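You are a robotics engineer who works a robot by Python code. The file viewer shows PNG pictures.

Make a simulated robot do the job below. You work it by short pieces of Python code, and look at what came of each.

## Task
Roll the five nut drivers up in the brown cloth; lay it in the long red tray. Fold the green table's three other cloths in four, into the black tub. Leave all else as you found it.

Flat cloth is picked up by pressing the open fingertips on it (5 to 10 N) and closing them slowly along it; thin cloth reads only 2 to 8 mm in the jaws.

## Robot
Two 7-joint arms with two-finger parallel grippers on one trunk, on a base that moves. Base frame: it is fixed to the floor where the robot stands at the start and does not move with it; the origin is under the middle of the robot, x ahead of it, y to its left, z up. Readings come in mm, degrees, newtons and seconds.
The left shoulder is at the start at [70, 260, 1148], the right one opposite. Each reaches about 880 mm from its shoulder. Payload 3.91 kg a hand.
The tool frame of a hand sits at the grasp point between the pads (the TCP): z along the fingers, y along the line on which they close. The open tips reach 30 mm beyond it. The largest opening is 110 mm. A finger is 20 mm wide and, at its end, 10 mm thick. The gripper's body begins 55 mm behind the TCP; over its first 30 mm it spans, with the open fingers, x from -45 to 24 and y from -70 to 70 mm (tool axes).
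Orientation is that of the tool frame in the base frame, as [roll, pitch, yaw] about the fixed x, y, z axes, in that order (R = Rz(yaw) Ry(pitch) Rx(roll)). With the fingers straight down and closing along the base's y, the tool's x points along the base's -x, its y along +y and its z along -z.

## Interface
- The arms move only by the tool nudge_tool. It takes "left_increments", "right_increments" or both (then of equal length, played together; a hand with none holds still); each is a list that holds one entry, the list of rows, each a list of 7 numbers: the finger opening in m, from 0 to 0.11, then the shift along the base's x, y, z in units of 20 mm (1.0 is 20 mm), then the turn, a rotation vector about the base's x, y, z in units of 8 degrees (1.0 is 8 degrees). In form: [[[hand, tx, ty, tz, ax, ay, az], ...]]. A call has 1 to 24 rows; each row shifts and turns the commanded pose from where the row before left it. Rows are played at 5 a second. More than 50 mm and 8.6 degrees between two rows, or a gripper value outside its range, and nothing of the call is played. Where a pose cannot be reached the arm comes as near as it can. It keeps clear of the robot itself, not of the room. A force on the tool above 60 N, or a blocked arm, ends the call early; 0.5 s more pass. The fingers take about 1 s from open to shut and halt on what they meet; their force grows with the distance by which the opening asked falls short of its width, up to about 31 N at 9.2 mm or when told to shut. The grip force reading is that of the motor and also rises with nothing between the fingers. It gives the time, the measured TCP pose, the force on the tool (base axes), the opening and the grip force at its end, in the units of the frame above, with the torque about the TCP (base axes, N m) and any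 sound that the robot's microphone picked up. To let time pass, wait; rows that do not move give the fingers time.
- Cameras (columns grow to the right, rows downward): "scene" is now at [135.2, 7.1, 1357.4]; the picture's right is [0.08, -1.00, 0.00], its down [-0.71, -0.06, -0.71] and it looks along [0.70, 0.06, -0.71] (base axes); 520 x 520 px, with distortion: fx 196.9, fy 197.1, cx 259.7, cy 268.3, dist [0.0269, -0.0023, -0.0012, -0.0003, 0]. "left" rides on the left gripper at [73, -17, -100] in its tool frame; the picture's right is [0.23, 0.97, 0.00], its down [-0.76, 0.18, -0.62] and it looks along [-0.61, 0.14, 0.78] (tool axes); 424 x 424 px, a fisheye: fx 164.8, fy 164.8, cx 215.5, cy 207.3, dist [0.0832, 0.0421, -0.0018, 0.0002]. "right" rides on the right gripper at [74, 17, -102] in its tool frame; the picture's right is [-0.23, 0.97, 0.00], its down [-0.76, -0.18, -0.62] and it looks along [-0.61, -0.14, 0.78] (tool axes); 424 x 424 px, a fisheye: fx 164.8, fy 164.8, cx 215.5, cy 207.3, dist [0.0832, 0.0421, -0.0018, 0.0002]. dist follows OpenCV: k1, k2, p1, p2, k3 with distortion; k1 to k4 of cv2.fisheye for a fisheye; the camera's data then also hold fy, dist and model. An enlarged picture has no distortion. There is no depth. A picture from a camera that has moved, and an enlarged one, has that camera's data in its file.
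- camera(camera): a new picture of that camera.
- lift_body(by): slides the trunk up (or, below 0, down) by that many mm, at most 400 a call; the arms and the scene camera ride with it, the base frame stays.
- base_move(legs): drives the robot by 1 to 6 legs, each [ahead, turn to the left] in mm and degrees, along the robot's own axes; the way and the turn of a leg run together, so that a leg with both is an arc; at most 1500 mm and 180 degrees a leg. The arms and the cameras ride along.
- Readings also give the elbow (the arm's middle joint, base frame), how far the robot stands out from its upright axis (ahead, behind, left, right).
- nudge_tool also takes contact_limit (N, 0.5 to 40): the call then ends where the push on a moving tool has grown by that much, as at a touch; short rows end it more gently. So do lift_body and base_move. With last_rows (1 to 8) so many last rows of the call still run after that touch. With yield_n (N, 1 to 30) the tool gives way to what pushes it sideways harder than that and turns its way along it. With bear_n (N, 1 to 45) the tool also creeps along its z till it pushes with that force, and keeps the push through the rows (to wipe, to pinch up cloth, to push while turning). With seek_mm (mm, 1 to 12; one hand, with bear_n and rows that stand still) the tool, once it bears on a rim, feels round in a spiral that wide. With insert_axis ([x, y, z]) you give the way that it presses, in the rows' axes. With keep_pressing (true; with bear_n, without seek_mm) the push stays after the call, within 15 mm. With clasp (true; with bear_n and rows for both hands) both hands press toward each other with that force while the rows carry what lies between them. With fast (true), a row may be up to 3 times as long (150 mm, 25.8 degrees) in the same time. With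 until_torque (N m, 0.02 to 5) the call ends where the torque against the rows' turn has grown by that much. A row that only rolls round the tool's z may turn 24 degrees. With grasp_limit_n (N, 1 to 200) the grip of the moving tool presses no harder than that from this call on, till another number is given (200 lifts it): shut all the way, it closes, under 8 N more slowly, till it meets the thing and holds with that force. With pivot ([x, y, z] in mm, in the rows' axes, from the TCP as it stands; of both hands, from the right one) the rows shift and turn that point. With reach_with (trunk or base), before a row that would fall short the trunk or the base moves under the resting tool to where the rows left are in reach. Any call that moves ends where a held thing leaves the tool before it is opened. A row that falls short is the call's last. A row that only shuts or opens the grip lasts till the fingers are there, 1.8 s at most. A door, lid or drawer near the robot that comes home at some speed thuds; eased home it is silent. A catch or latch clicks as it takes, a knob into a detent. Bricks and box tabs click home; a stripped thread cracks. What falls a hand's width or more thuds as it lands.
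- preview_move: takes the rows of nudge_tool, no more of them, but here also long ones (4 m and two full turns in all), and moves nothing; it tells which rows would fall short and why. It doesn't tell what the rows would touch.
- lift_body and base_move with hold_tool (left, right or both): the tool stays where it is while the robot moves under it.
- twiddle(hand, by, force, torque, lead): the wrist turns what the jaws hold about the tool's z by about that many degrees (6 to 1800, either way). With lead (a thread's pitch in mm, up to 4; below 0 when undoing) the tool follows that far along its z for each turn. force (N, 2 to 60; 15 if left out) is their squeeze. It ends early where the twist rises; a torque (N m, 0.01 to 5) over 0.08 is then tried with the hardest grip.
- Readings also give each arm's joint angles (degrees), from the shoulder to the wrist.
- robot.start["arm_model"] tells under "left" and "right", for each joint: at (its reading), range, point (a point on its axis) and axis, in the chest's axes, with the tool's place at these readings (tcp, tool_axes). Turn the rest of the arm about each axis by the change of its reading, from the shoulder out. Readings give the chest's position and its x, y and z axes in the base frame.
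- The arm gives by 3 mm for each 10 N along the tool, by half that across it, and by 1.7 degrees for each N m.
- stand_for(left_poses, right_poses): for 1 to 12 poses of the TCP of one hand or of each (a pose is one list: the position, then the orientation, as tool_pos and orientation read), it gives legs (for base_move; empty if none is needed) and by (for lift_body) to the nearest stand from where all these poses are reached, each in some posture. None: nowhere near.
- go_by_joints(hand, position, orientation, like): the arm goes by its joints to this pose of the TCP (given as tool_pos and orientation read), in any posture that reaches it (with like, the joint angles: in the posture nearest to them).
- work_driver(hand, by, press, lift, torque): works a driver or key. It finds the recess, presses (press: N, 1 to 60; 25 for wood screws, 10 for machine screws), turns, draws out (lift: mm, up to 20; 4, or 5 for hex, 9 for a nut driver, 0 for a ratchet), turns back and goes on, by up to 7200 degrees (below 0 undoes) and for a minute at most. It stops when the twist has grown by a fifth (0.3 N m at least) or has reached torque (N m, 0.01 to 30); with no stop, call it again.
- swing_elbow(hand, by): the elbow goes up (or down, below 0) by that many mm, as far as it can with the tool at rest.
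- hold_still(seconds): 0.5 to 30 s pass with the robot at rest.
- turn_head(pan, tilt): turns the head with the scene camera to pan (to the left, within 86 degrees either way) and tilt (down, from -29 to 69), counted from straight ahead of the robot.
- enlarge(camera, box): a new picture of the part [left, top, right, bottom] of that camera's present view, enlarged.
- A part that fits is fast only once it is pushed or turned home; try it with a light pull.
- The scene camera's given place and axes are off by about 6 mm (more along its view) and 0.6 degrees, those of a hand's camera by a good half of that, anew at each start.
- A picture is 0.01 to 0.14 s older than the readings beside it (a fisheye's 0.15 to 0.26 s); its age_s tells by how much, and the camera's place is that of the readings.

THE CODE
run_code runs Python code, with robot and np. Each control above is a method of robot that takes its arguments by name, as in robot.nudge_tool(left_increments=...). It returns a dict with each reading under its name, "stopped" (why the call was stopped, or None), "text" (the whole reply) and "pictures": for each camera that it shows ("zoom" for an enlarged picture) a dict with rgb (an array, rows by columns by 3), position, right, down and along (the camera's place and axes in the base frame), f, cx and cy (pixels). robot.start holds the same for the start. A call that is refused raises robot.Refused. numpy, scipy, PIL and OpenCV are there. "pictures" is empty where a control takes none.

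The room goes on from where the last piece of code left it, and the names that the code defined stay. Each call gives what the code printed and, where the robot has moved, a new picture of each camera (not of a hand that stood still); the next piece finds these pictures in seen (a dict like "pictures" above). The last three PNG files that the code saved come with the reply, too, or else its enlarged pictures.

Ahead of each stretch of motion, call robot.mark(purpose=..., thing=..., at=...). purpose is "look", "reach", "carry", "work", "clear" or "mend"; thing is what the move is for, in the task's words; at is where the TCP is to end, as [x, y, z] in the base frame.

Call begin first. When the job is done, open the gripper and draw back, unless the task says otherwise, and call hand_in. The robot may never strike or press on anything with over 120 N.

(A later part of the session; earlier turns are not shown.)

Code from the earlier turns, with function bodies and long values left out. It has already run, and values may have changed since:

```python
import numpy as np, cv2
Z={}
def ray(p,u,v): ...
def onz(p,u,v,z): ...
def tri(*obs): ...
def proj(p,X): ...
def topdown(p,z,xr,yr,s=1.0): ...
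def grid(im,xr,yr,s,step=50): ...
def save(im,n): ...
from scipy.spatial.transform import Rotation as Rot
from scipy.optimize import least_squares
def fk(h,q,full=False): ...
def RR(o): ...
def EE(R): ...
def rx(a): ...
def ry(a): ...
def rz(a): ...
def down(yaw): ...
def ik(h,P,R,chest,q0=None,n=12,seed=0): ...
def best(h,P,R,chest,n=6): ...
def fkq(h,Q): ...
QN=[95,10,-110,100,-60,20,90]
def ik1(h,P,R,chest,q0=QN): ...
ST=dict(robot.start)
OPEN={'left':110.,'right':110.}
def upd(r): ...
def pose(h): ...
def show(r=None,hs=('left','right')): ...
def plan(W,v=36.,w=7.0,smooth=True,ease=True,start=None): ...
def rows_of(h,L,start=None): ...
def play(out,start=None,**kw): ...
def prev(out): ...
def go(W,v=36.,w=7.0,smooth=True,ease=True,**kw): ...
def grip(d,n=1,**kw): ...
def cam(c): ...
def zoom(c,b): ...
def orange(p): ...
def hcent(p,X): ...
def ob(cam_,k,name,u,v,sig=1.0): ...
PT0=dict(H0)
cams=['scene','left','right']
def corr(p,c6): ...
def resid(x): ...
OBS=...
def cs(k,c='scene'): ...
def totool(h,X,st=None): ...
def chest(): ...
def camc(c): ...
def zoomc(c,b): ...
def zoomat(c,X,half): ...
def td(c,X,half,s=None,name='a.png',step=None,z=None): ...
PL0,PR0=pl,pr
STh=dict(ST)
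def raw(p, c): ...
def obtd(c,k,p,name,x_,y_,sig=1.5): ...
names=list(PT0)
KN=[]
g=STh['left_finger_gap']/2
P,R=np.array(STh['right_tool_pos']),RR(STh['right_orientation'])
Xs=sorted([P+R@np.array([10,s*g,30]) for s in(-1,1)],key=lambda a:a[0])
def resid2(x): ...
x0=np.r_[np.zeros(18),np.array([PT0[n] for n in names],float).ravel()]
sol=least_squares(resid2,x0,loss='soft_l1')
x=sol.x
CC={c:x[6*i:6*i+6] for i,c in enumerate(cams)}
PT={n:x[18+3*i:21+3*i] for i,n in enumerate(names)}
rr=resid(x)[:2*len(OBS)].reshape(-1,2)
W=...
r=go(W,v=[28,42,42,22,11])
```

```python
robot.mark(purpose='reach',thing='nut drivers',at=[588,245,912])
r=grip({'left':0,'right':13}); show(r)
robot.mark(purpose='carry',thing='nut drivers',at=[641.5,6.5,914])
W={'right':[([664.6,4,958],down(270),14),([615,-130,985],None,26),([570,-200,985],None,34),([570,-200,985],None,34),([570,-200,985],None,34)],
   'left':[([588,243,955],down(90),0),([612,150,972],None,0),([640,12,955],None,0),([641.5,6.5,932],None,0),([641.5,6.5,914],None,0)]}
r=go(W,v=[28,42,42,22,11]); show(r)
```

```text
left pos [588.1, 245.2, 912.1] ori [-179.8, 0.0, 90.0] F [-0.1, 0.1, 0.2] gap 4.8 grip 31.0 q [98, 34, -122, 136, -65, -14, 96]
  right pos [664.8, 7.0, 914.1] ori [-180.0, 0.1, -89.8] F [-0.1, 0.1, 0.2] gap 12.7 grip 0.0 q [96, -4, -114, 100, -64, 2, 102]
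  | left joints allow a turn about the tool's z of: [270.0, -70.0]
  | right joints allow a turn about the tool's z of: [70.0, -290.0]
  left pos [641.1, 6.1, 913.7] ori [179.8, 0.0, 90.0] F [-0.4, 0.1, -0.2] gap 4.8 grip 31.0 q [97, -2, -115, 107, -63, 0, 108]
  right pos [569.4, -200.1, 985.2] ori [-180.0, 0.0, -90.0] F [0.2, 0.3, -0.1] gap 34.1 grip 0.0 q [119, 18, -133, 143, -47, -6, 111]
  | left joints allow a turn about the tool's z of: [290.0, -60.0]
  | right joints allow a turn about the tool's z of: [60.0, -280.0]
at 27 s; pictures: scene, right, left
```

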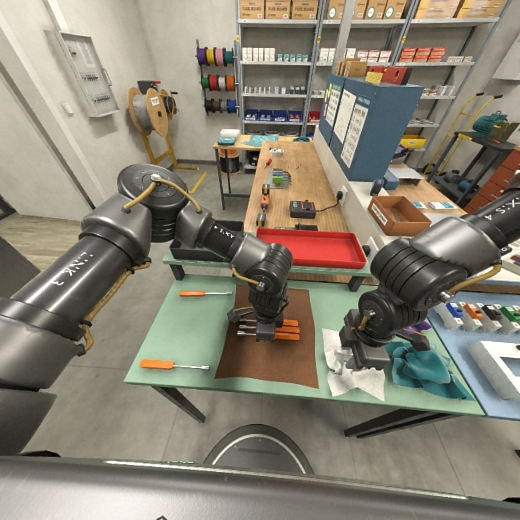

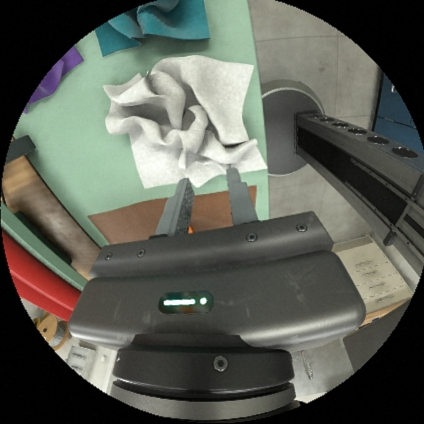

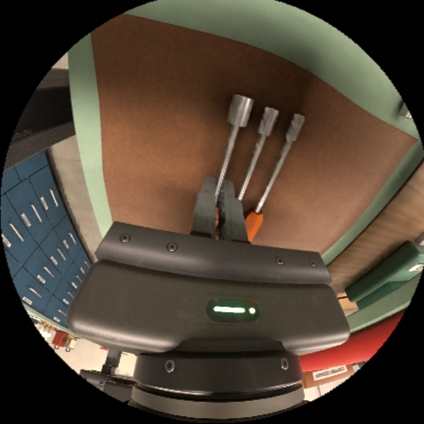

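```python
Z['wh1']=zoomc('right',[95,45,275,200])
for t in (0,8):
    R=ry(t)@down(90); tip=np.array([539.5,262,882.5+t*0.3]); P=tip-30*R[:,2]
    W={'left':[([641,8,958],down(90),16),([580,170,970],None,30),(P+[0,-2,38],R,34),(P,R,34)]}
    print(t,P,prev(plan(W)))
    print(ik1('left',P,R,chest(),ST['left_joint angles']),ik1('left',P+[0,0,40],R,chest(),ST['left_joint angles']))
```

```text
0 [539.5 262.  912.5] left hand would fall short: row 8, 9 (row 8: joint 3, 4 at its end (1 is at the shoulder); short by 7.0 mm and 0.0 degrees; the last pose is in reach with the trunk moved by 50.0 mm; with reach_with the robot looks for a place from which the rows are in reach)
(np.float64(3.7446028524794244), np.float64(1.1368683772161603e-13), array([ 109.4,   26.1, -147. ,  144. ,  -43.8,  -22.9,   98.5])) (np.float64(17.231909077389705), np.float64(9.549694368615746e-12), array([ 117.6,   26.7, -147. ,  144. ,  -42.4,  -12.1,   97.6]))
8 [543.7 262.  914.6] every row is in reach
(np.float64(0.0009587917396683261), np.float64(3.8277951953267007), array([  99.1,   37.5, -124.4,  140.2,  -64.2,   -8.7,   96.5])) (np.float64(0.0011991978849062626), np.float64(0.19025353289231361), array([ 107. ,   37.6, -124.6,  143.8,  -63.3,   -2.6,   99.6]))
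at 27 s; pictures: scene, 051_zoom.png
```

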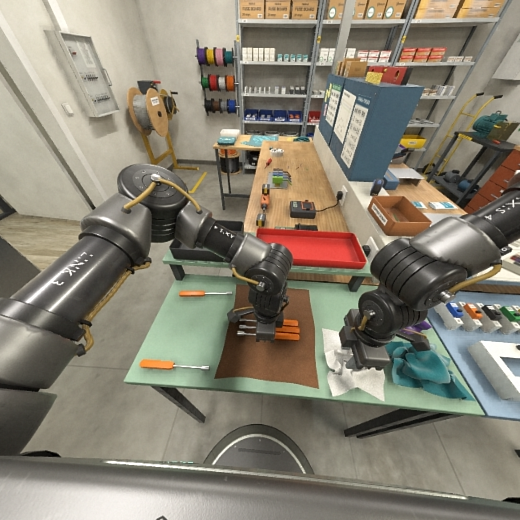

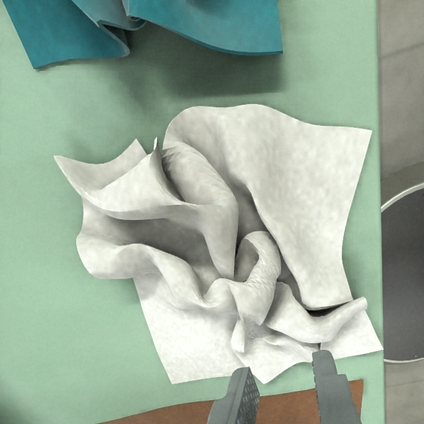

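```python
robot.mark(purpose='clear',thing='nut drivers',at=[641,8,958])
r=grip({'left':13})
R=ry(8)@down(90); P=np.array([543.7,262,914.6])
robot.mark(purpose='reach',thing='nut drivers',at=list(P))
W={'left':[([641,8,958],down(90),15),([585,170,968],ry(5)@down(90),32),(P+[4,-2,34],R,35),(P,R,35)]}
r=go(W,v=[28,42,38,16]); show(r,['left'])
r=grip({'left':0}); show(r,['left'])
robot.mark(purpose='carry',thing='nut drivers',at=[653,16.5,930])
W={'left':[(P+[6,-4,36],R,0),([600,150,972],ry(4)@down(90),0),([652,22,962],down(90),0),([653,16.5,937],None,0)]}
r=go(W,v=[26,42,42,18]); show(r,['left'])
```

```text
left pos [543.3, 261.8, 914.6] ori [-172.2, -0.1, 90.0] F [-0.1, 0.2, 0.1] gap 36.0 grip 0.1 q [98, 38, -123, 140, -65, -9, 97]
  | left joints allow a turn about the tool's z of: [270.0, -70.0]
  left pos [543.3, 261.7, 914.6] ori [-172.2, -0.1, 90.0] F [0.0, 0.2, 0.4] gap 19.7 grip 30.5 q [98, 38, -123, 140, -65, -9, 97]
  | left joints allow a turn about the tool's z of: [270.0, -70.0]
  left pos [653.7, 16.5, 936.7] ori [-179.7, 0.2, 90.0] F [-0.1, 0.3, -0.4] gap 19.7 grip 31.3 q [99, 0, -113, 107, -64, 2, 106]
  | left joints allow a turn about the tool's z of: [290.0, -70.0]
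at 34 s; pictures: scene, left
```

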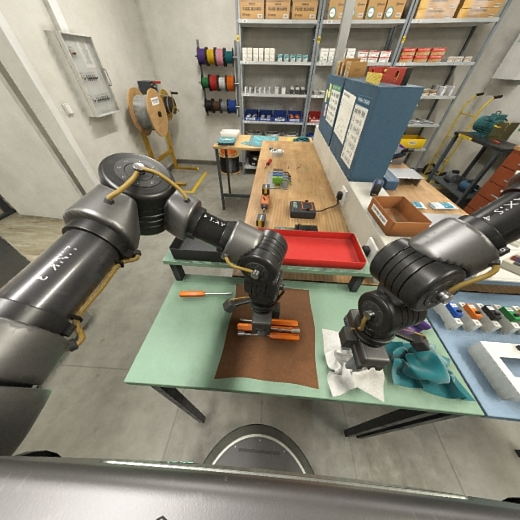

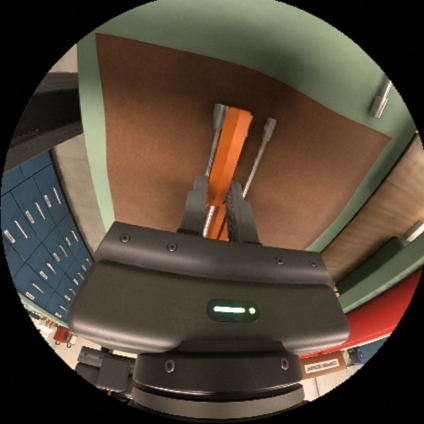

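```python
r=go({'left':[([653,16.5,926],down(90),0)]},v=2.5,ease=False,contact_limit=2.5); show(r,['left'])
robot.mark(purpose='clear',thing='nut drivers',at=[653,18,970])
r=grip({'left':28})
R4=rz(5.3)@ry(-22)@down(90); tip=np.array([786,208,886.5]); P4=tip-30*R4[:,2]
robot.mark(purpose='reach',thing='nut drivers',at=list(P4))
W={'left':[([653,20,968],down(90),28),(P4-70*R4[:,2]+[-10,-20,0],R4,20),(P4-22*R4[:,2],R4,19)]}
o=plan(W,v=[26,42,26]); print(prev(o)); r=play(o); show(r,['left'])
p,_=td('left',[780,230,889.5],70,name='a.png')
p,_=td('scene',[665,-7,895],150,name='b.png')
```

```text
left pos [652.9, 16.5, 926.3] ori [179.9, -0.3, 89.9] F [0.0, 0.3, -0.4] gap 19.7 grip 31.3 q [99, 0, -114, 107, -63, 1, 106]
  | left joints allow a turn about the tool's z of: [290.0, -70.0]
every row is in reach
  left pos [766.5, 206.8, 934.9] ori [158.2, 0.1, 95.1] F [-0.1, -0.1, 0.2] gap 18.7 grip 0.1 q [102, 25, -123, 114, -60, -22, 90]
  | left joints allow a turn about the tool's z of: [260.0, -80.0]
at 38 s; pictures: scene, left, a.png, b.png
```

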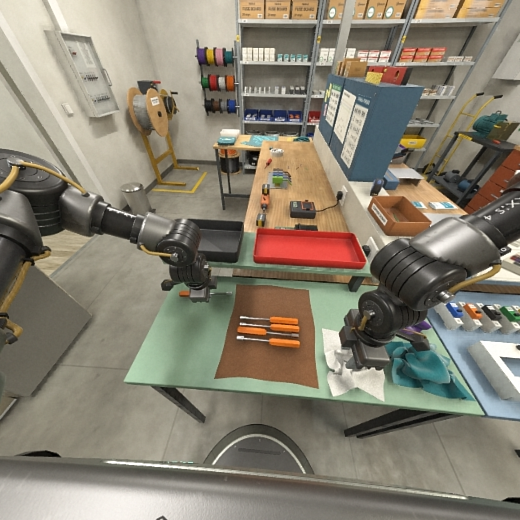

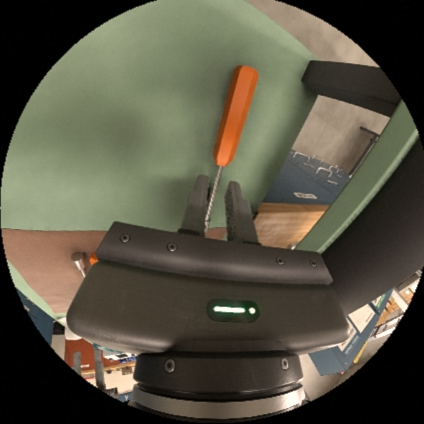

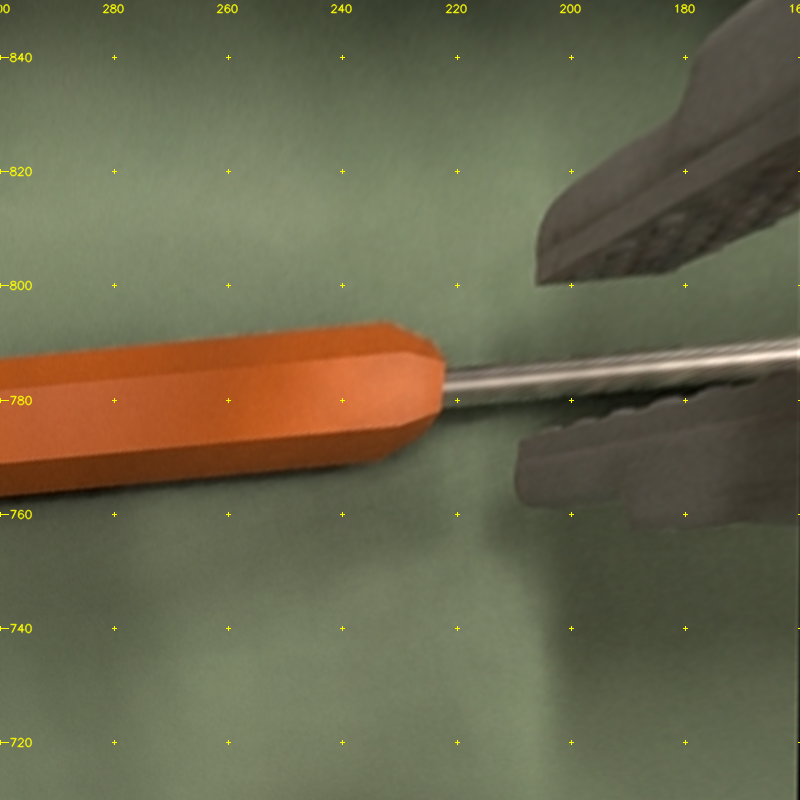

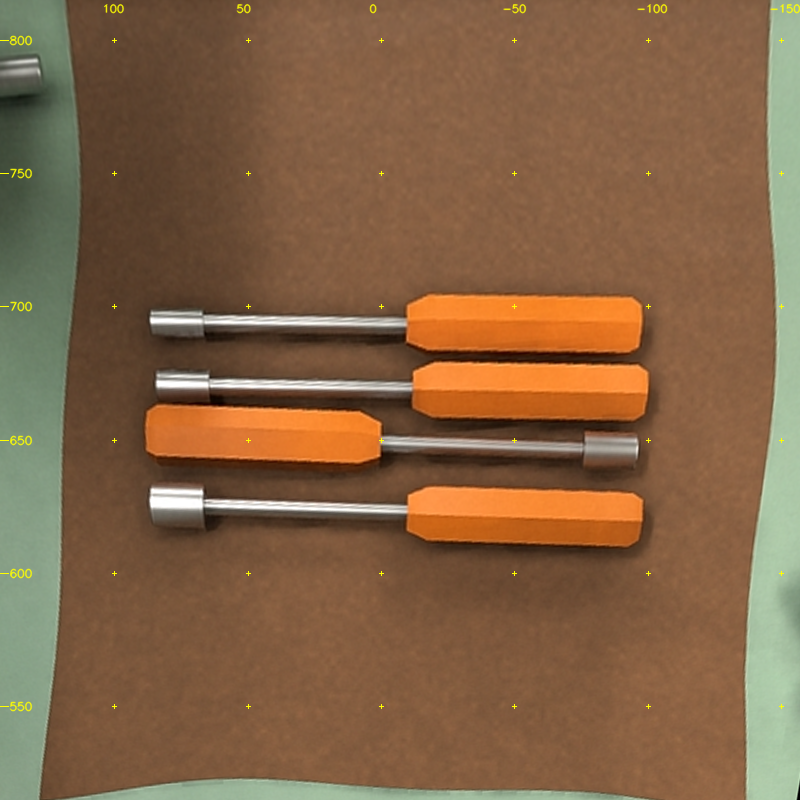

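```python
robot.mark(purpose='reach',thing='nut drivers',at=list(P4))
P4=P4+[-0.7,0,0]
r=go({'left':[(P4,R4,18)]},v=10); show(r,['left'])
r=grip({'left':0}); show(r,['left'])
R5=ry(0)@down(90)
robot.mark(purpose='carry',thing='nut drivers',at=[682,-18,933])
W={'left':[(P4-42*R4[:,2]+[-6,0,0],R4,0),([715,110,972],rz(2)@ry(-10)@down(90),0),([683,-12,965],R5,0),([682,-18,938],R5,0)]}
r=go(W,v=[26,42,42,18]); show(r,['left'])
for side in (0,-12,-24):
  for cz in (1180,1250,1330):
    out=[]
    for dx in (340,380,420,460):
        lim=[]
        for sg in(-1,1):
            q=QN; last=None
            for t in range(0,80,5):
                e,m,q=ik1('left',[dx,45,910],ry(sg*t)@rx(side)@down(90),[0,0,cz],q)
                if e>1 or m<2: break
                last=sg*t
            lim.append(last)
        out.append((dx,lim))
    print(side,cz,out)
```

```text
left pos [773.1, 207.1, 915.5] ori [157.8, 0.0, 95.1] F [-0.9, 2.5, 3.7] gap 18.7 grip 0.0 q [99, 25, -123, 111, -58, -24, 87]
  | left joints allow a turn about the tool's z of: [260.0, -90.0]
  left pos [774.2, 207.1, 914.8] ori [157.7, 0.0, 95.3] F [0.0, 0.3, 2.0] gap 4.8 grip 31.1 q [99, 25, -123, 111, -58, -24, 87]
  | left joints allow a turn about the tool's z of: [260.0, -90.0]
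  left pos [682.2, -18.8, 937.6] ori [-179.8, 0.0, 90.3] F [-0.1, 0.3, -0.2] gap 4.8 grip 30.9 q [99, -4, -112, 96, -65, 6, 101]
  | left joints allow a turn about the tool's z of: [290.0, -70.0]
0 1180 [(340, [-20, 75]), (380, [-30, 70]), (420, [-35, 55]), (460, [-45, 45])]
0 1250 [(340, [-20, 75]), (380, [-30, 60]), (420, [-35, 50]), (460, [-40, 45])]
0 1330 [(340, [-25, 65]), (380, [-30, 55]), (420, [-35, 45]), (460, [-40, 40])]
-12 1180 [(340, [-15, 75]), (380, [-30, 75]), (420, [-40, 75]), (460, [-45, 75])]
-12 1250 [(340, [-25, 75]), (380, [-30, 75]), (420, [-40, 70]), (460, [-45, 55])]
-12 1330 [(340, [-30, 75]), (380, [-35, 65]), (420, [-40, 55]), (460, [-75, 50])]
-24 1180 [(340, [-5, 75]), (380, [-25, 75]), (420, [-45, 75]), (460, [-75, 75])]
-24 1250 [(340, [-30, 75]), (380, [-35, 75]), (420, [-70, 75]), (460, [-75, 75])]
-24 1330 [(340, [-75, 75]), (380, [-75, 75]), (420, [-75, 75]), (460, [-75, 75])]
at 43 s; pictures: scene, left
```

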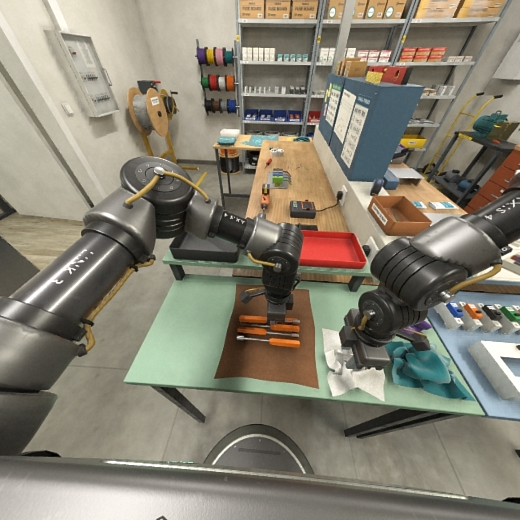

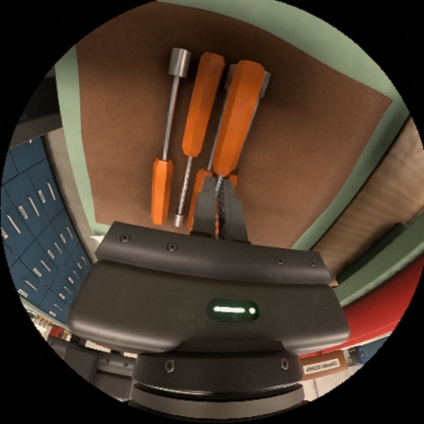

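```python
r=go({'left':[([682,-18.8,927],down(90),0)]},v=2.5,ease=False,contact_limit=2.5); show(r,['left'])
robot.mark(purpose='clear',thing='nut drivers',at=[682,-17,965])
r=grip({'left':14})
robot.mark(purpose='reach',thing='brown cloth',at=[543,90,930])
W={'left':[([680,-15,968],down(90),16),([560,85,965],None,28),([543,90,932],None,28)],
   'right':[([567,-195,985],down(270),34),([545,-108,965],None,28),([538,-100,932],None,28)]}
o=plan(W,v=[26,42,24]); print(prev(o)); r=play(o); show(r)
p,_=td('scene',[665,-7,890],175,name='a.png')
p,i1=td('left',[545,100,881],60,name=None,s=5); p,i2=td('right',[545,-110,881],60,name=None,s=5); save(np.hstack([i1,i2]),'b.png')
```

```text
STOPPED: stopped in row 5 (left hand): the force on the tool changed by as much as was asked; the commanded pose now lies on the row's line, as far along as the tool got
  left pos [682.0, -18.6, 931.5] ori [-179.8, 0.0, 89.9] F [0.0, 0.3, 1.2] gap 4.8 grip 31.1 q [98, -4, -113, 96, -65, 6, 100]
  | left joints allow a turn about the tool's z of: [290.0, -70.0]
  | stopped in row 5 (left hand): the force on the tool changed by as much as was asked; the commanded pose now lies on the row's line, as far along as the tool got
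every row is in reach
  left pos [542.4, 90.5, 931.7] ori [179.8, 0.0, 89.9] F [0.0, 0.0, 0.3] gap 28.6 grip 0.1 q [98, 4, -113, 137, -68, -10, 129]
  right pos [538.2, -99.8, 931.9] ori [-180.0, -0.1, -90.0] F [-0.2, 0.3, 0.1] gap 28.1 grip 0.0 q [110, -3, -129, 138, -46, -12, 128]
  | left joints allow a turn about the tool's z of: [300.0, -40.0]
  | right joints allow a turn about the tool's z of: [40.0, -300.0]
at 47 s; pictures: scene, right, left, a.png, b.png
```

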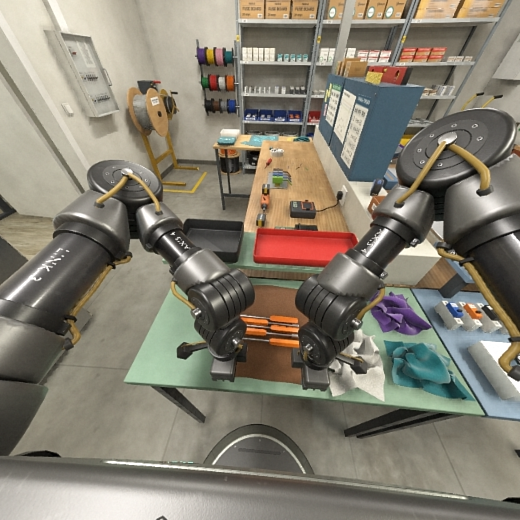

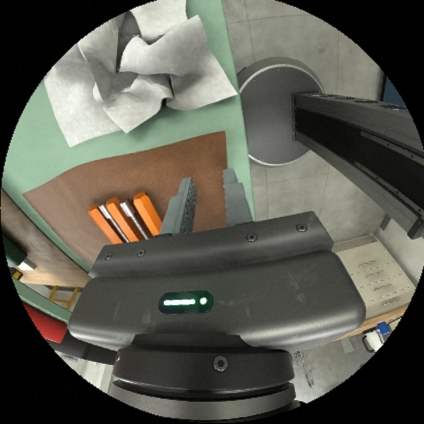

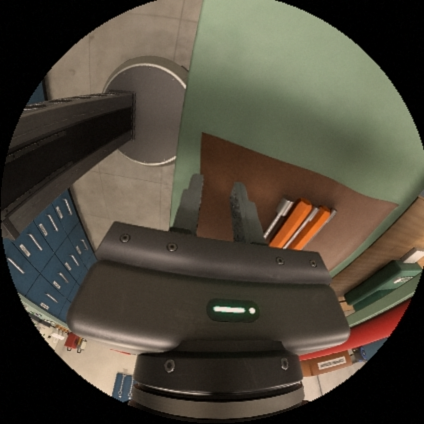

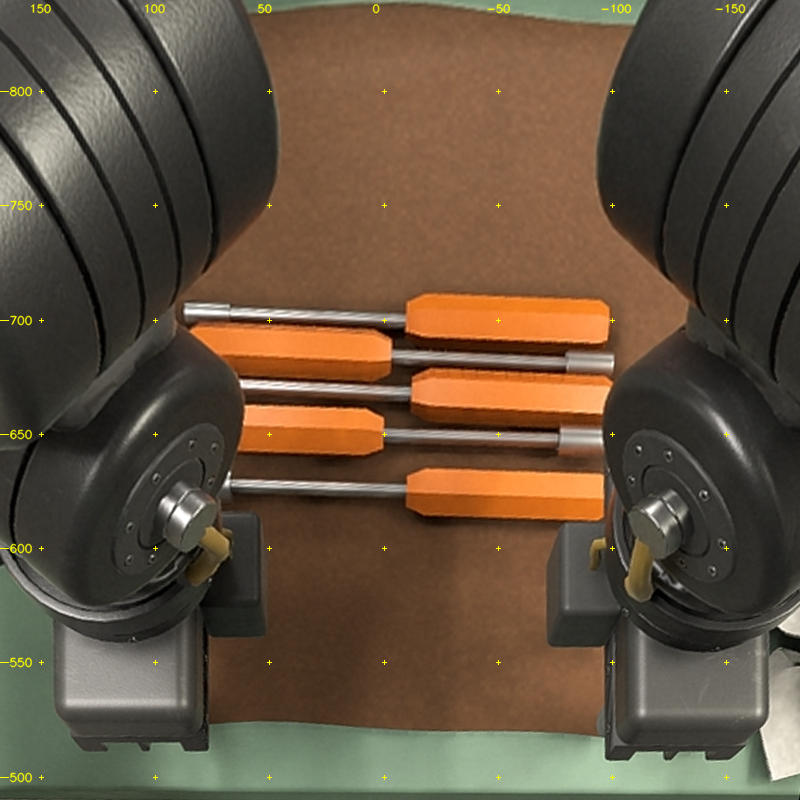

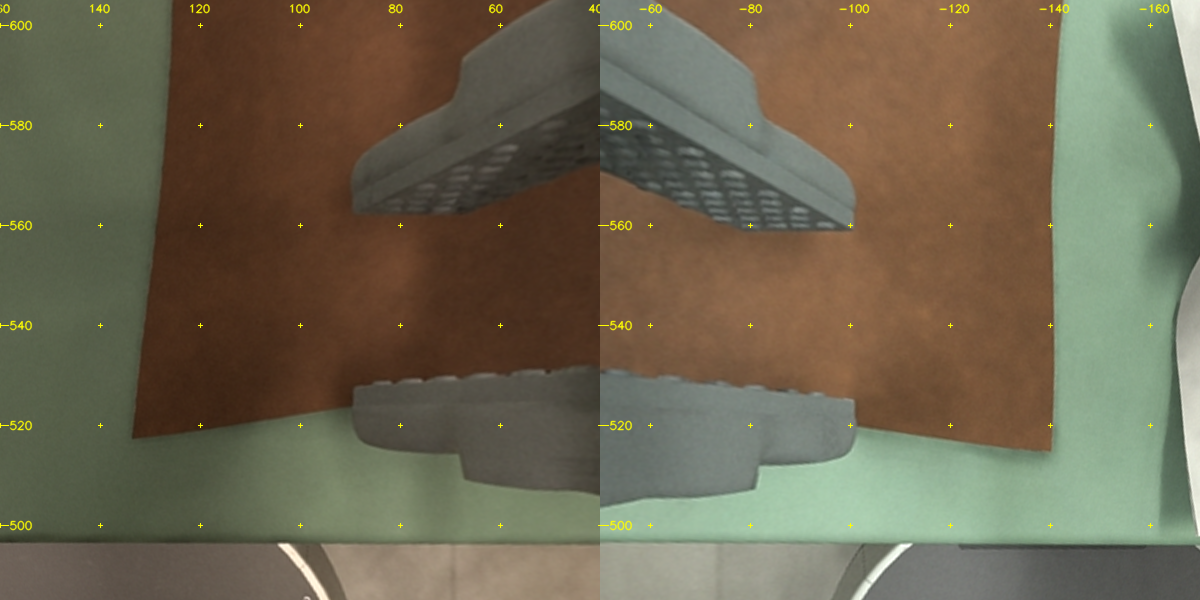

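```python
def pinch(hs,force=7,start=None,n0=3,step=4.5,shift=None):
    kw={}
    st=max(OPEN[h] for h in hs); n=int(np.ceil(st/step))
    for h in hs:
        o=OPEN[h]; sh=np.zeros(3) if not shift or h not in shift else np.array(shift[h],float)/n/20
        rows=[[o/1000,0,0,0,0,0,0]]*n0+[[max(o*(1-(i+1)/n),0)/1000]+[float(a) for a in sh]+[0,0,0] for i in range(n)]+[[0,0,0,0,0,0,0]]*2
        kw[h+'_increments']=[rows]; OPEN[h]=0
    return upd(robot.nudge_tool(**kw,bear_n=force))
robot.mark(purpose='reach',thing='brown cloth',at=[544,90,911])
r=go({'left':[([544,90,913],down(90),28)],'right':[([540,-100,913],down(270),28)]},v=10); show(r)
r=pinch(['left','right']); show(r)
zl=zoomc('left',[160,120,280,240]); zr=zoomc('right',[150,120,270,240]); save(np.hstack([zl['rgb'],zr['rgb']]),'a.png')
```

```text
left pos [544.0, 89.8, 913.1] ori [179.8, 0.0, 89.9] F [-0.2, 0.1, 0.4] gap 28.6 grip 0.1 q [95, 3, -115, 135, -68, -13, 127]
  right pos [540.2, -99.9, 913.4] ori [-180.0, 0.0, -90.0] F [0.0, -0.1, 0.1] gap 28.1 grip 0.1 q [105, -1, -129, 136, -49, -14, 126]
  | left joints allow a turn about the tool's z of: [300.0, -40.0]
  | right joints allow a turn about the tool's z of: [40.0, -300.0]
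  left pos [544.1, 89.8, 911.4] ori [180.0, 0.2, 90.2] F [0.0, 1.2, 12.8] gap 1.9 grip 31.7 q [95, 4, -115, 134, -68, -13, 127]
  right pos [539.7, -99.7, 911.3] ori [-180.0, 0.0, -90.0] F [0.7, 0.6, 1.9] gap 1.9 grip 26.7 q [105, -1, -129, 135, -50, -14, 126]
  | left joints allow a turn about the tool's z of: [300.0, -40.0]
  | right joints allow a turn about the tool's z of: [40.0, -300.0]
at 59 s; pictures: scene, right, left, a.png
```

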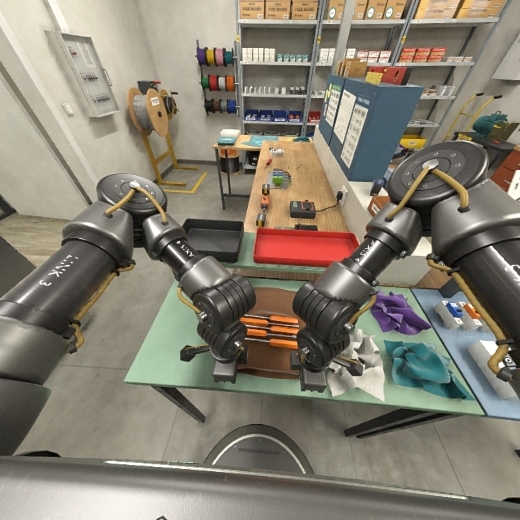

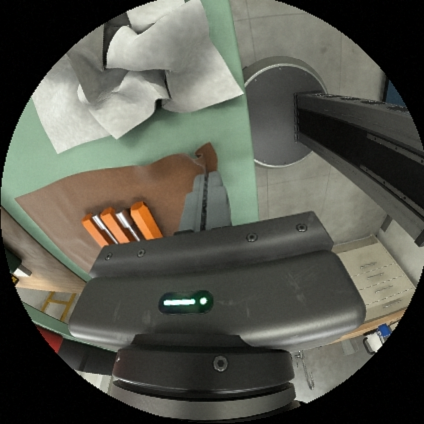

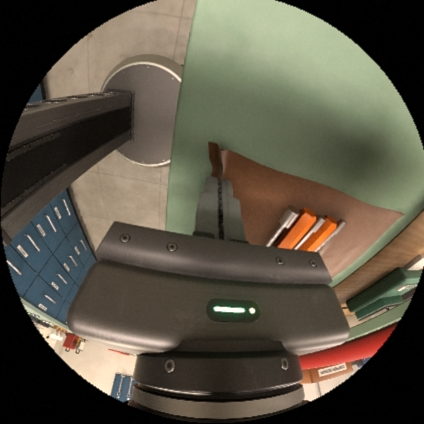

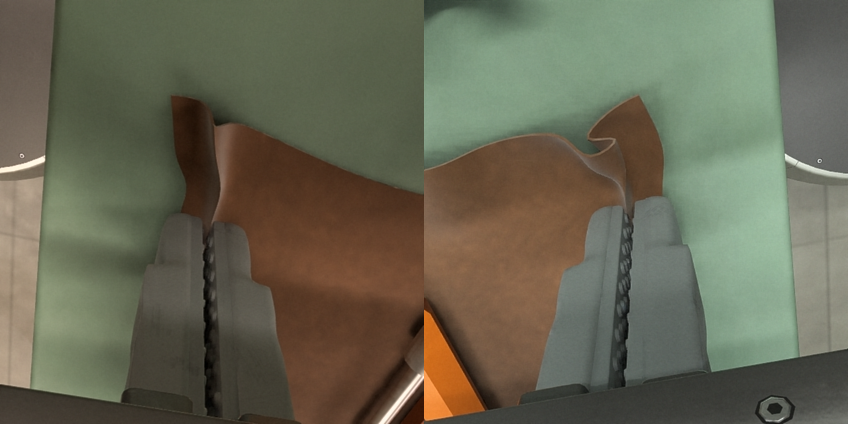

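```python
def tipw(h,x,y,z,tilt=0,side=0,o=None,yaw=None):
    sg=1 if h=='left' else -1
    R=ry(tilt)@rx(-sg*side)@down(90*sg if yaw is None else yaw)
    return (np.array([x,y,z],float)-30*R[:,2],R,o)
def tip(h):
    p,R=pose(h); return p+30*R[:,2]
robot.mark(purpose='work',thing='brown cloth',at=[585,90,993])
pts=[(536,888,4),(492,897,20),(508,935,22),(540,958,22),(572,966,22)]
W={'left':[tipw('left',x+2,90,z,t,0,0) for x,z,t in pts],'right':[tipw('right',x-2,-100,z,t,0,0) for x,z,t in pts]}
o=plan(W,v=15,w=5); print(prev(o)); r=play(o); show(r)
zl=zoomc('left',[150,90,370,260]); zr=zoomc('right',[60,90,280,260]); save(np.hstack([zl['rgb'],zr['rgb']]),'a.png')
p,_=td('scene',[640,-7,890],175,name='b.png')
```

```text
every row is in reach
  left pos [585.5, 89.9, 992.2] ori [-158.1, 0.0, 89.8] F [-0.4, -0.8, 0.2] gap 1.9 grip 30.9 q [102, 13, -108, 118, -65, 25, 104]
  right pos [581.1, -100.2, 992.0] ori [158.1, 0.0, -89.9] F [-0.2, 1.0, -0.2] gap 1.9 grip 27.3 q [113, 9, -124, 120, -46, 26, 107]
  | left joints allow a turn about the tool's z of: [280.0, -60.0]
  | right joints allow a turn about the tool's z of: [60.0, -280.0]
at 62 s; pictures: scene, right, left, a.png, b.png
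```

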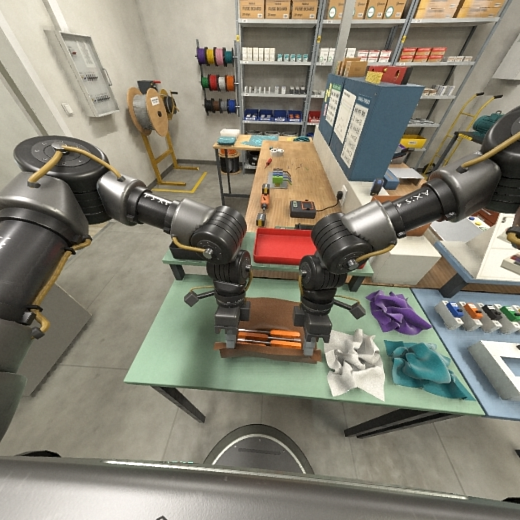

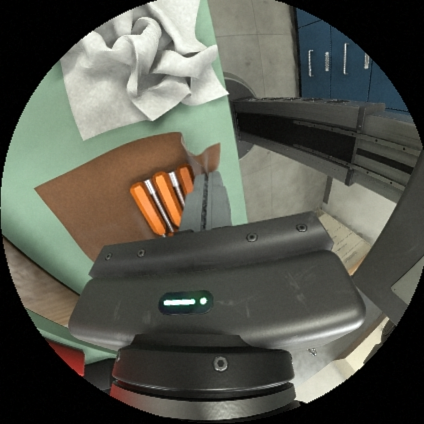

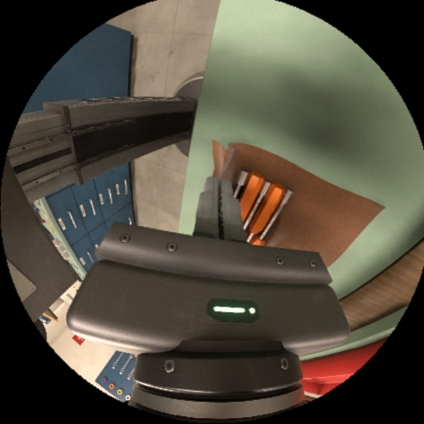

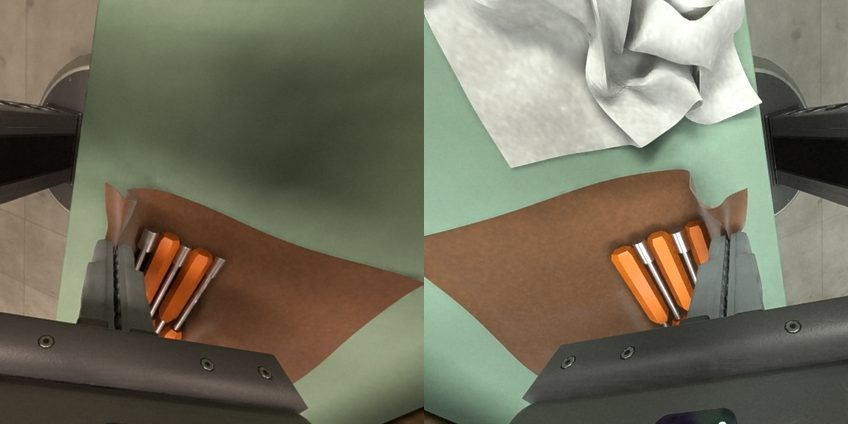

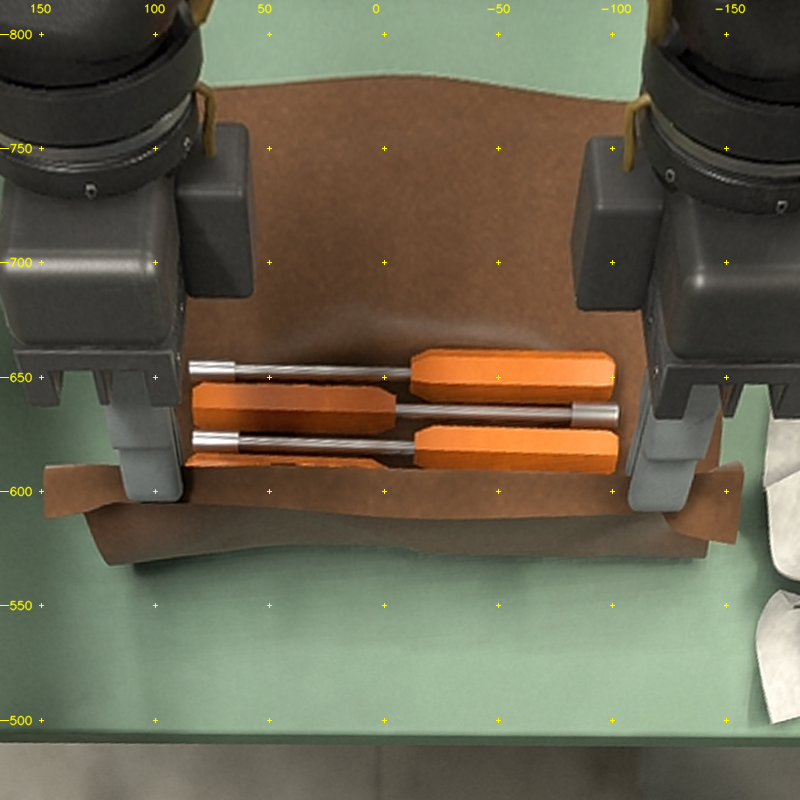

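```python
robot.mark(purpose='work',thing='brown cloth',at=[687,90,939])
pts=[(607,965,22),(638,953,23),(663,930,24),(674,912,25)]
W={'left':[tipw('left',x+1,90,z,t,0,0) for x,z,t in pts],'right':[tipw('right',x-1,-100,z,t,0,0) for x,z,t in pts]}
o=plan(W,v=13,w=5); print(prev(o)); r=play(o); show(r)
zl=zoomc('left',[110,90,300,260]); zr=zoomc('right',[130,90,320,260]); save(np.hstack([zl['rgb'],zr['rgb']]),'a.png')
p,_=td('scene',[640,-7,900],175,name='b.png')
```

```text
every row is in reach
  left pos [687.6, 90.2, 939.0] ori [-155.0, 0.1, 89.9] F [-0.2, -0.8, 0.4] gap 1.9 grip 31.1 q [98, 7, -118, 88, -67, 33, 79]
  right pos [685.5, -100.3, 938.9] ori [155.1, 0.2, -90.1] F [-0.5, 0.8, 0.0] gap 1.9 grip 26.6 q [103, 5, -128, 91, -55, 37, 84]
  | left joints allow a turn about the tool's z of: [260.0, -90.0]
  | right joints allow a turn about the tool's z of: [90.0, -260.0]
at 65 s; pictures: scene, right, left, a.png, b.png
```

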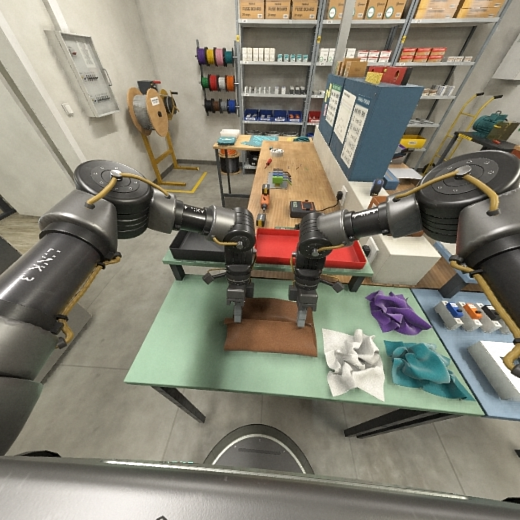

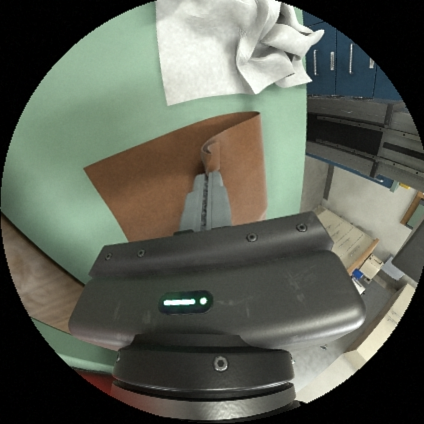

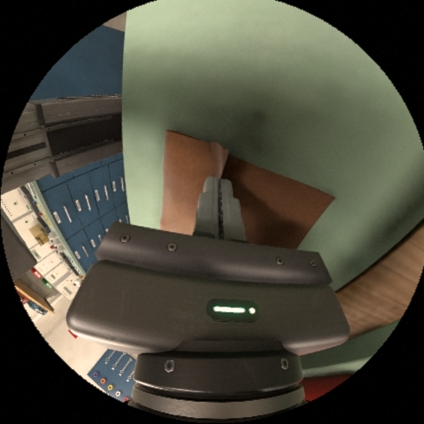

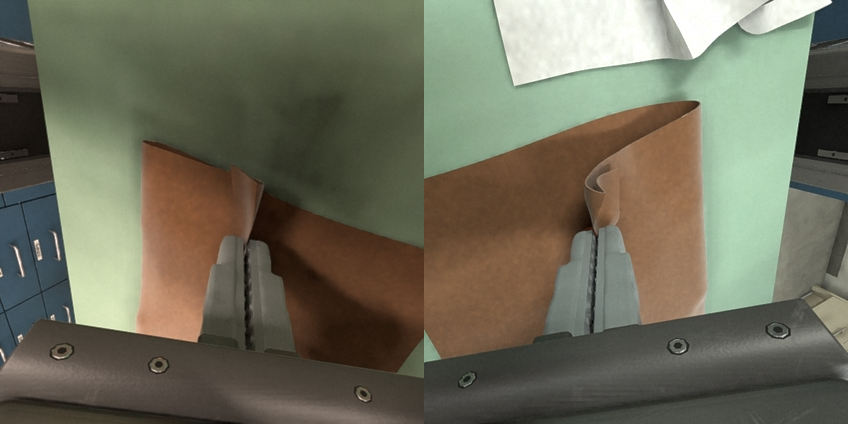

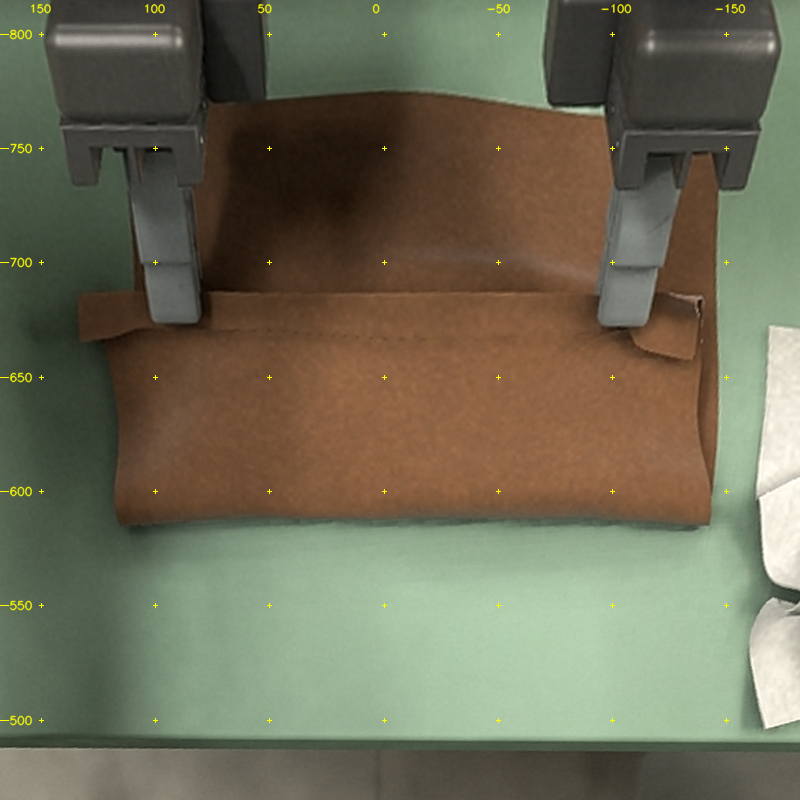

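```python
robot.mark(purpose='clear',thing='brown cloth',at=[700,90,945])
r=grip({'left':16,'right':16})
robot.mark(purpose='reach',thing='brown cloth',at=[637,50,975])
W={'left':[tipw('left',697,90,911,18,0,16),tipw('left',690,82,945,10,4,50),tipw('left',637,45,945,0,12,110)],
   'right':[tipw('right',695,-100,911,18,0,16),tipw('right',690,-93,945,10,4,50),tipw('right',637,-62,945,0,12,110)]}
o=plan(W,v=[12,22,22],w=6); print(prev(o)); r=play(o); show(r)
zl=zoomc('left',[110,70,330,260]); zr=zoomc('right',[100,70,320,260]); save(np.hstack([zl['rgb'],zr['rgb']]),'a.png')
p,_=td('scene',[640,-7,892],175,name='b.png')
```

```text
every row is in reach
  left pos [637.3, 51.7, 974.8] ori [-179.9, 12.1, 90.0] F [0.0, 0.1, -0.1] gap 109.9 grip 0.0 q [102, 14, -109, 122, -58, -1, 106]
  right pos [637.4, -67.5, 974.5] ori [179.8, 11.8, -89.9] F [0.0, 0.0, -0.2] gap 109.9 grip 0.1 q [109, 13, -119, 123, -48, 0, 105]
  | left joints allow a turn about the tool's z of: [280.0, -60.0]
  | right joints allow a turn about the tool's z of: [60.0, -280.0]
at 68 s; pictures: scene, right, left, a.png, b.png
```

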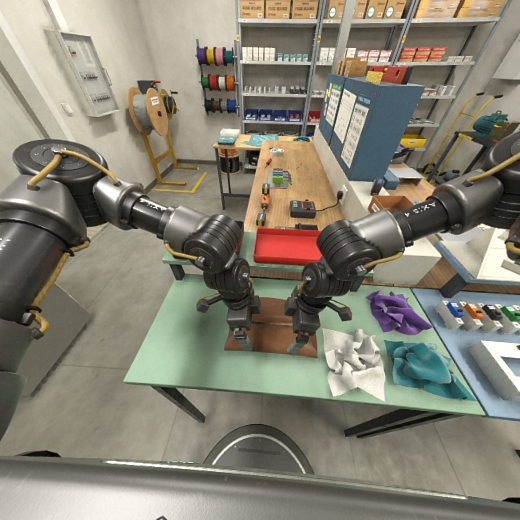

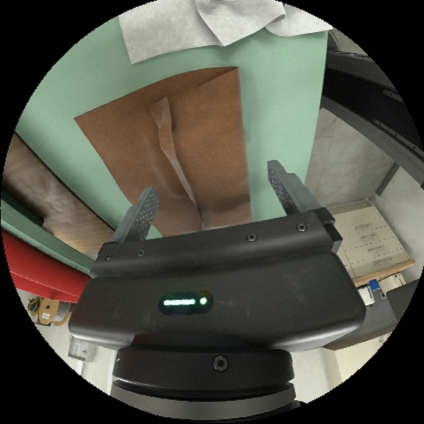

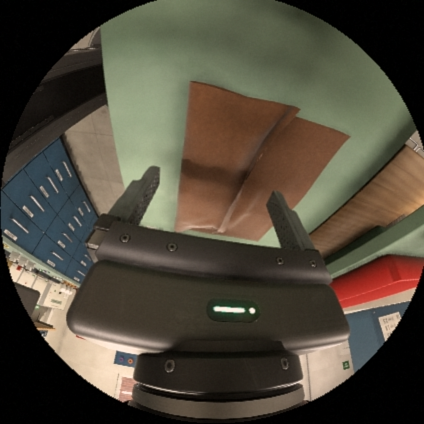

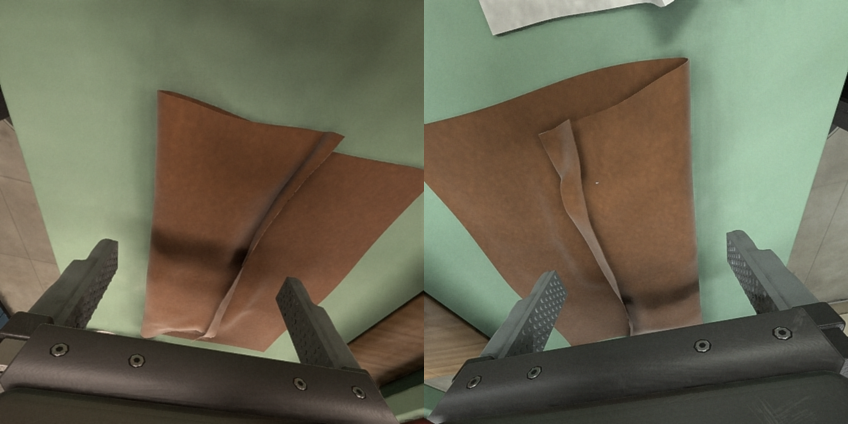

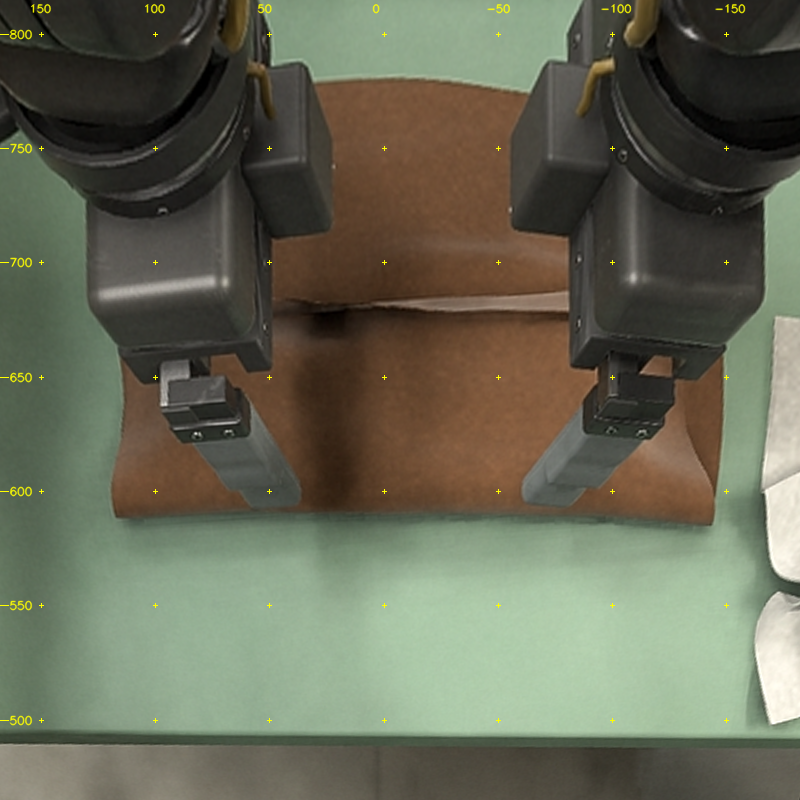

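```python
p1,i1=td('left',[650,30,900],110,name=None,s=3); p2,i2=td('right',[650,-50,900],110,name=None,s=3); save(np.hstack([i1,i2]),'a.png')
z1=zoomc('left',[205,95,315,245]); z2=zoomc('right',[135,85,235,240]); save(cv2.resize(np.hstack([z1['rgb'],z2['rgb']]),None,fx=1.5,fy=1.5,interpolation=cv2.INTER_CUBIC),'b.png')
```

```text
at 68 s; pictures: a.png, b.png
```

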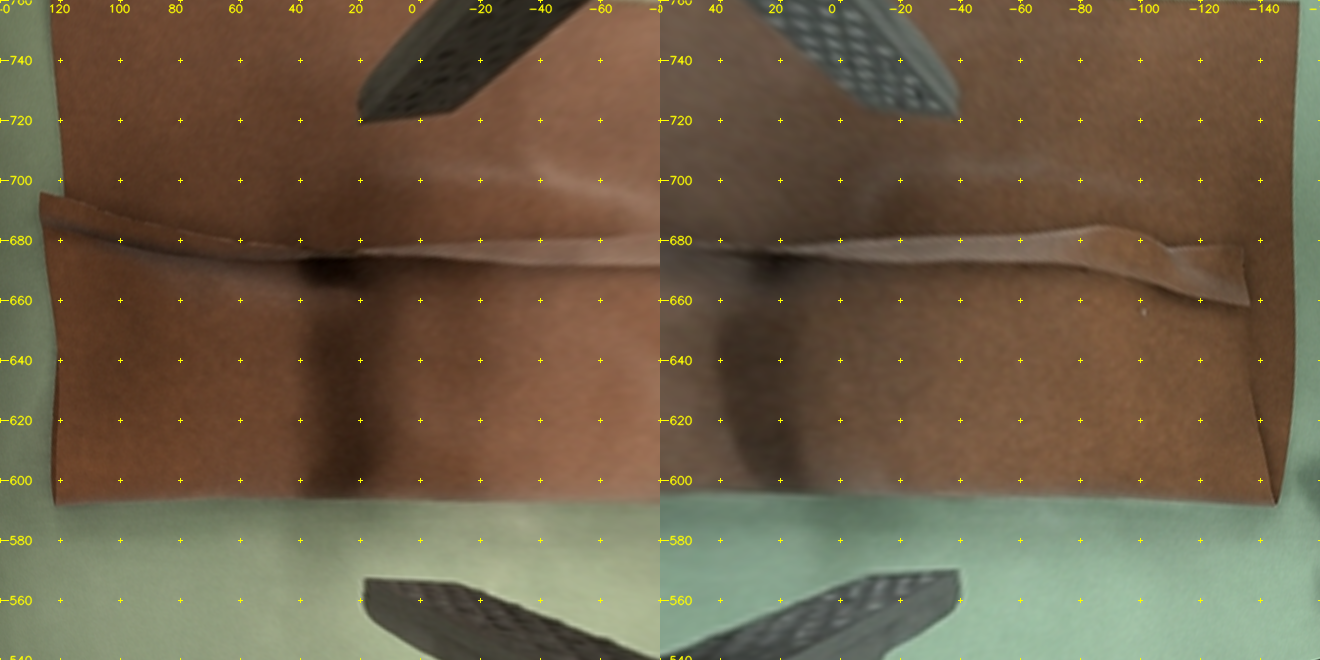

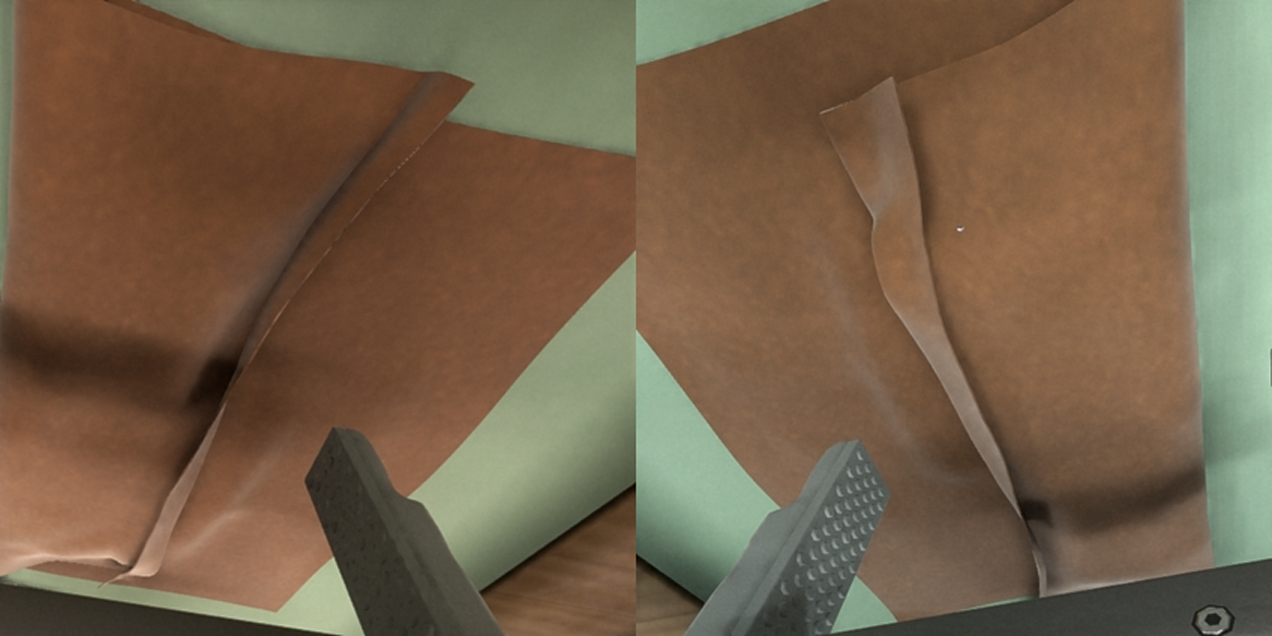

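```python
YL,YR,SD=45,-60,12
def both(x,z,t,o): return tipw('left',x,YL,z,t,SD,o),tipw('right',x,YR,z,t,SD,o)
def WW(pts):
    a=[both(*p) for p in pts]; return {'left':[b[0] for b in a],'right':[b[1] for b in a]}
def look(x=620,z=900,half=110):
    p1,i1=td('left',[x,50,z],half,name=None,s=330/half); p2,i2=td('right',[x,-65,z],half,name=None,s=330/half); save(np.hstack([i1,i2]),'a.png')
    td('scene',[x+20,-7,z],175,name='b.png')
robot.mark(purpose='reach',thing='brown cloth',at=[630,51,915])
r=go(WW([(604,922,0,106),(602,907,0,106),(624,904,0,106),(631,897,0,106),(631,886,0,106)]),v=[20,12,9,8,8]); show(r)
look()
```

```text
left pos [630.4, 51.2, 915.3] ori [-179.9, 12.1, 90.0] F [-0.2, -0.2, 0.7] gap 106.1 grip 0.0 q [95, 13, -113, 119, -56, -9, 102]
  right pos [630.8, -66.4, 915.8] ori [-179.6, 12.4, -89.8] F [0.5, 0.7, 2.9] gap 106.1 grip 0.1 q [101, 12, -123, 121, -46, -8, 102]
  | left joints allow a turn about the tool's z of: [280.0, -70.0]
  | right joints allow a turn about the tool's z of: [70.0, -280.0]
at 70 s; pictures: scene, right, left, a.png, b.png
```

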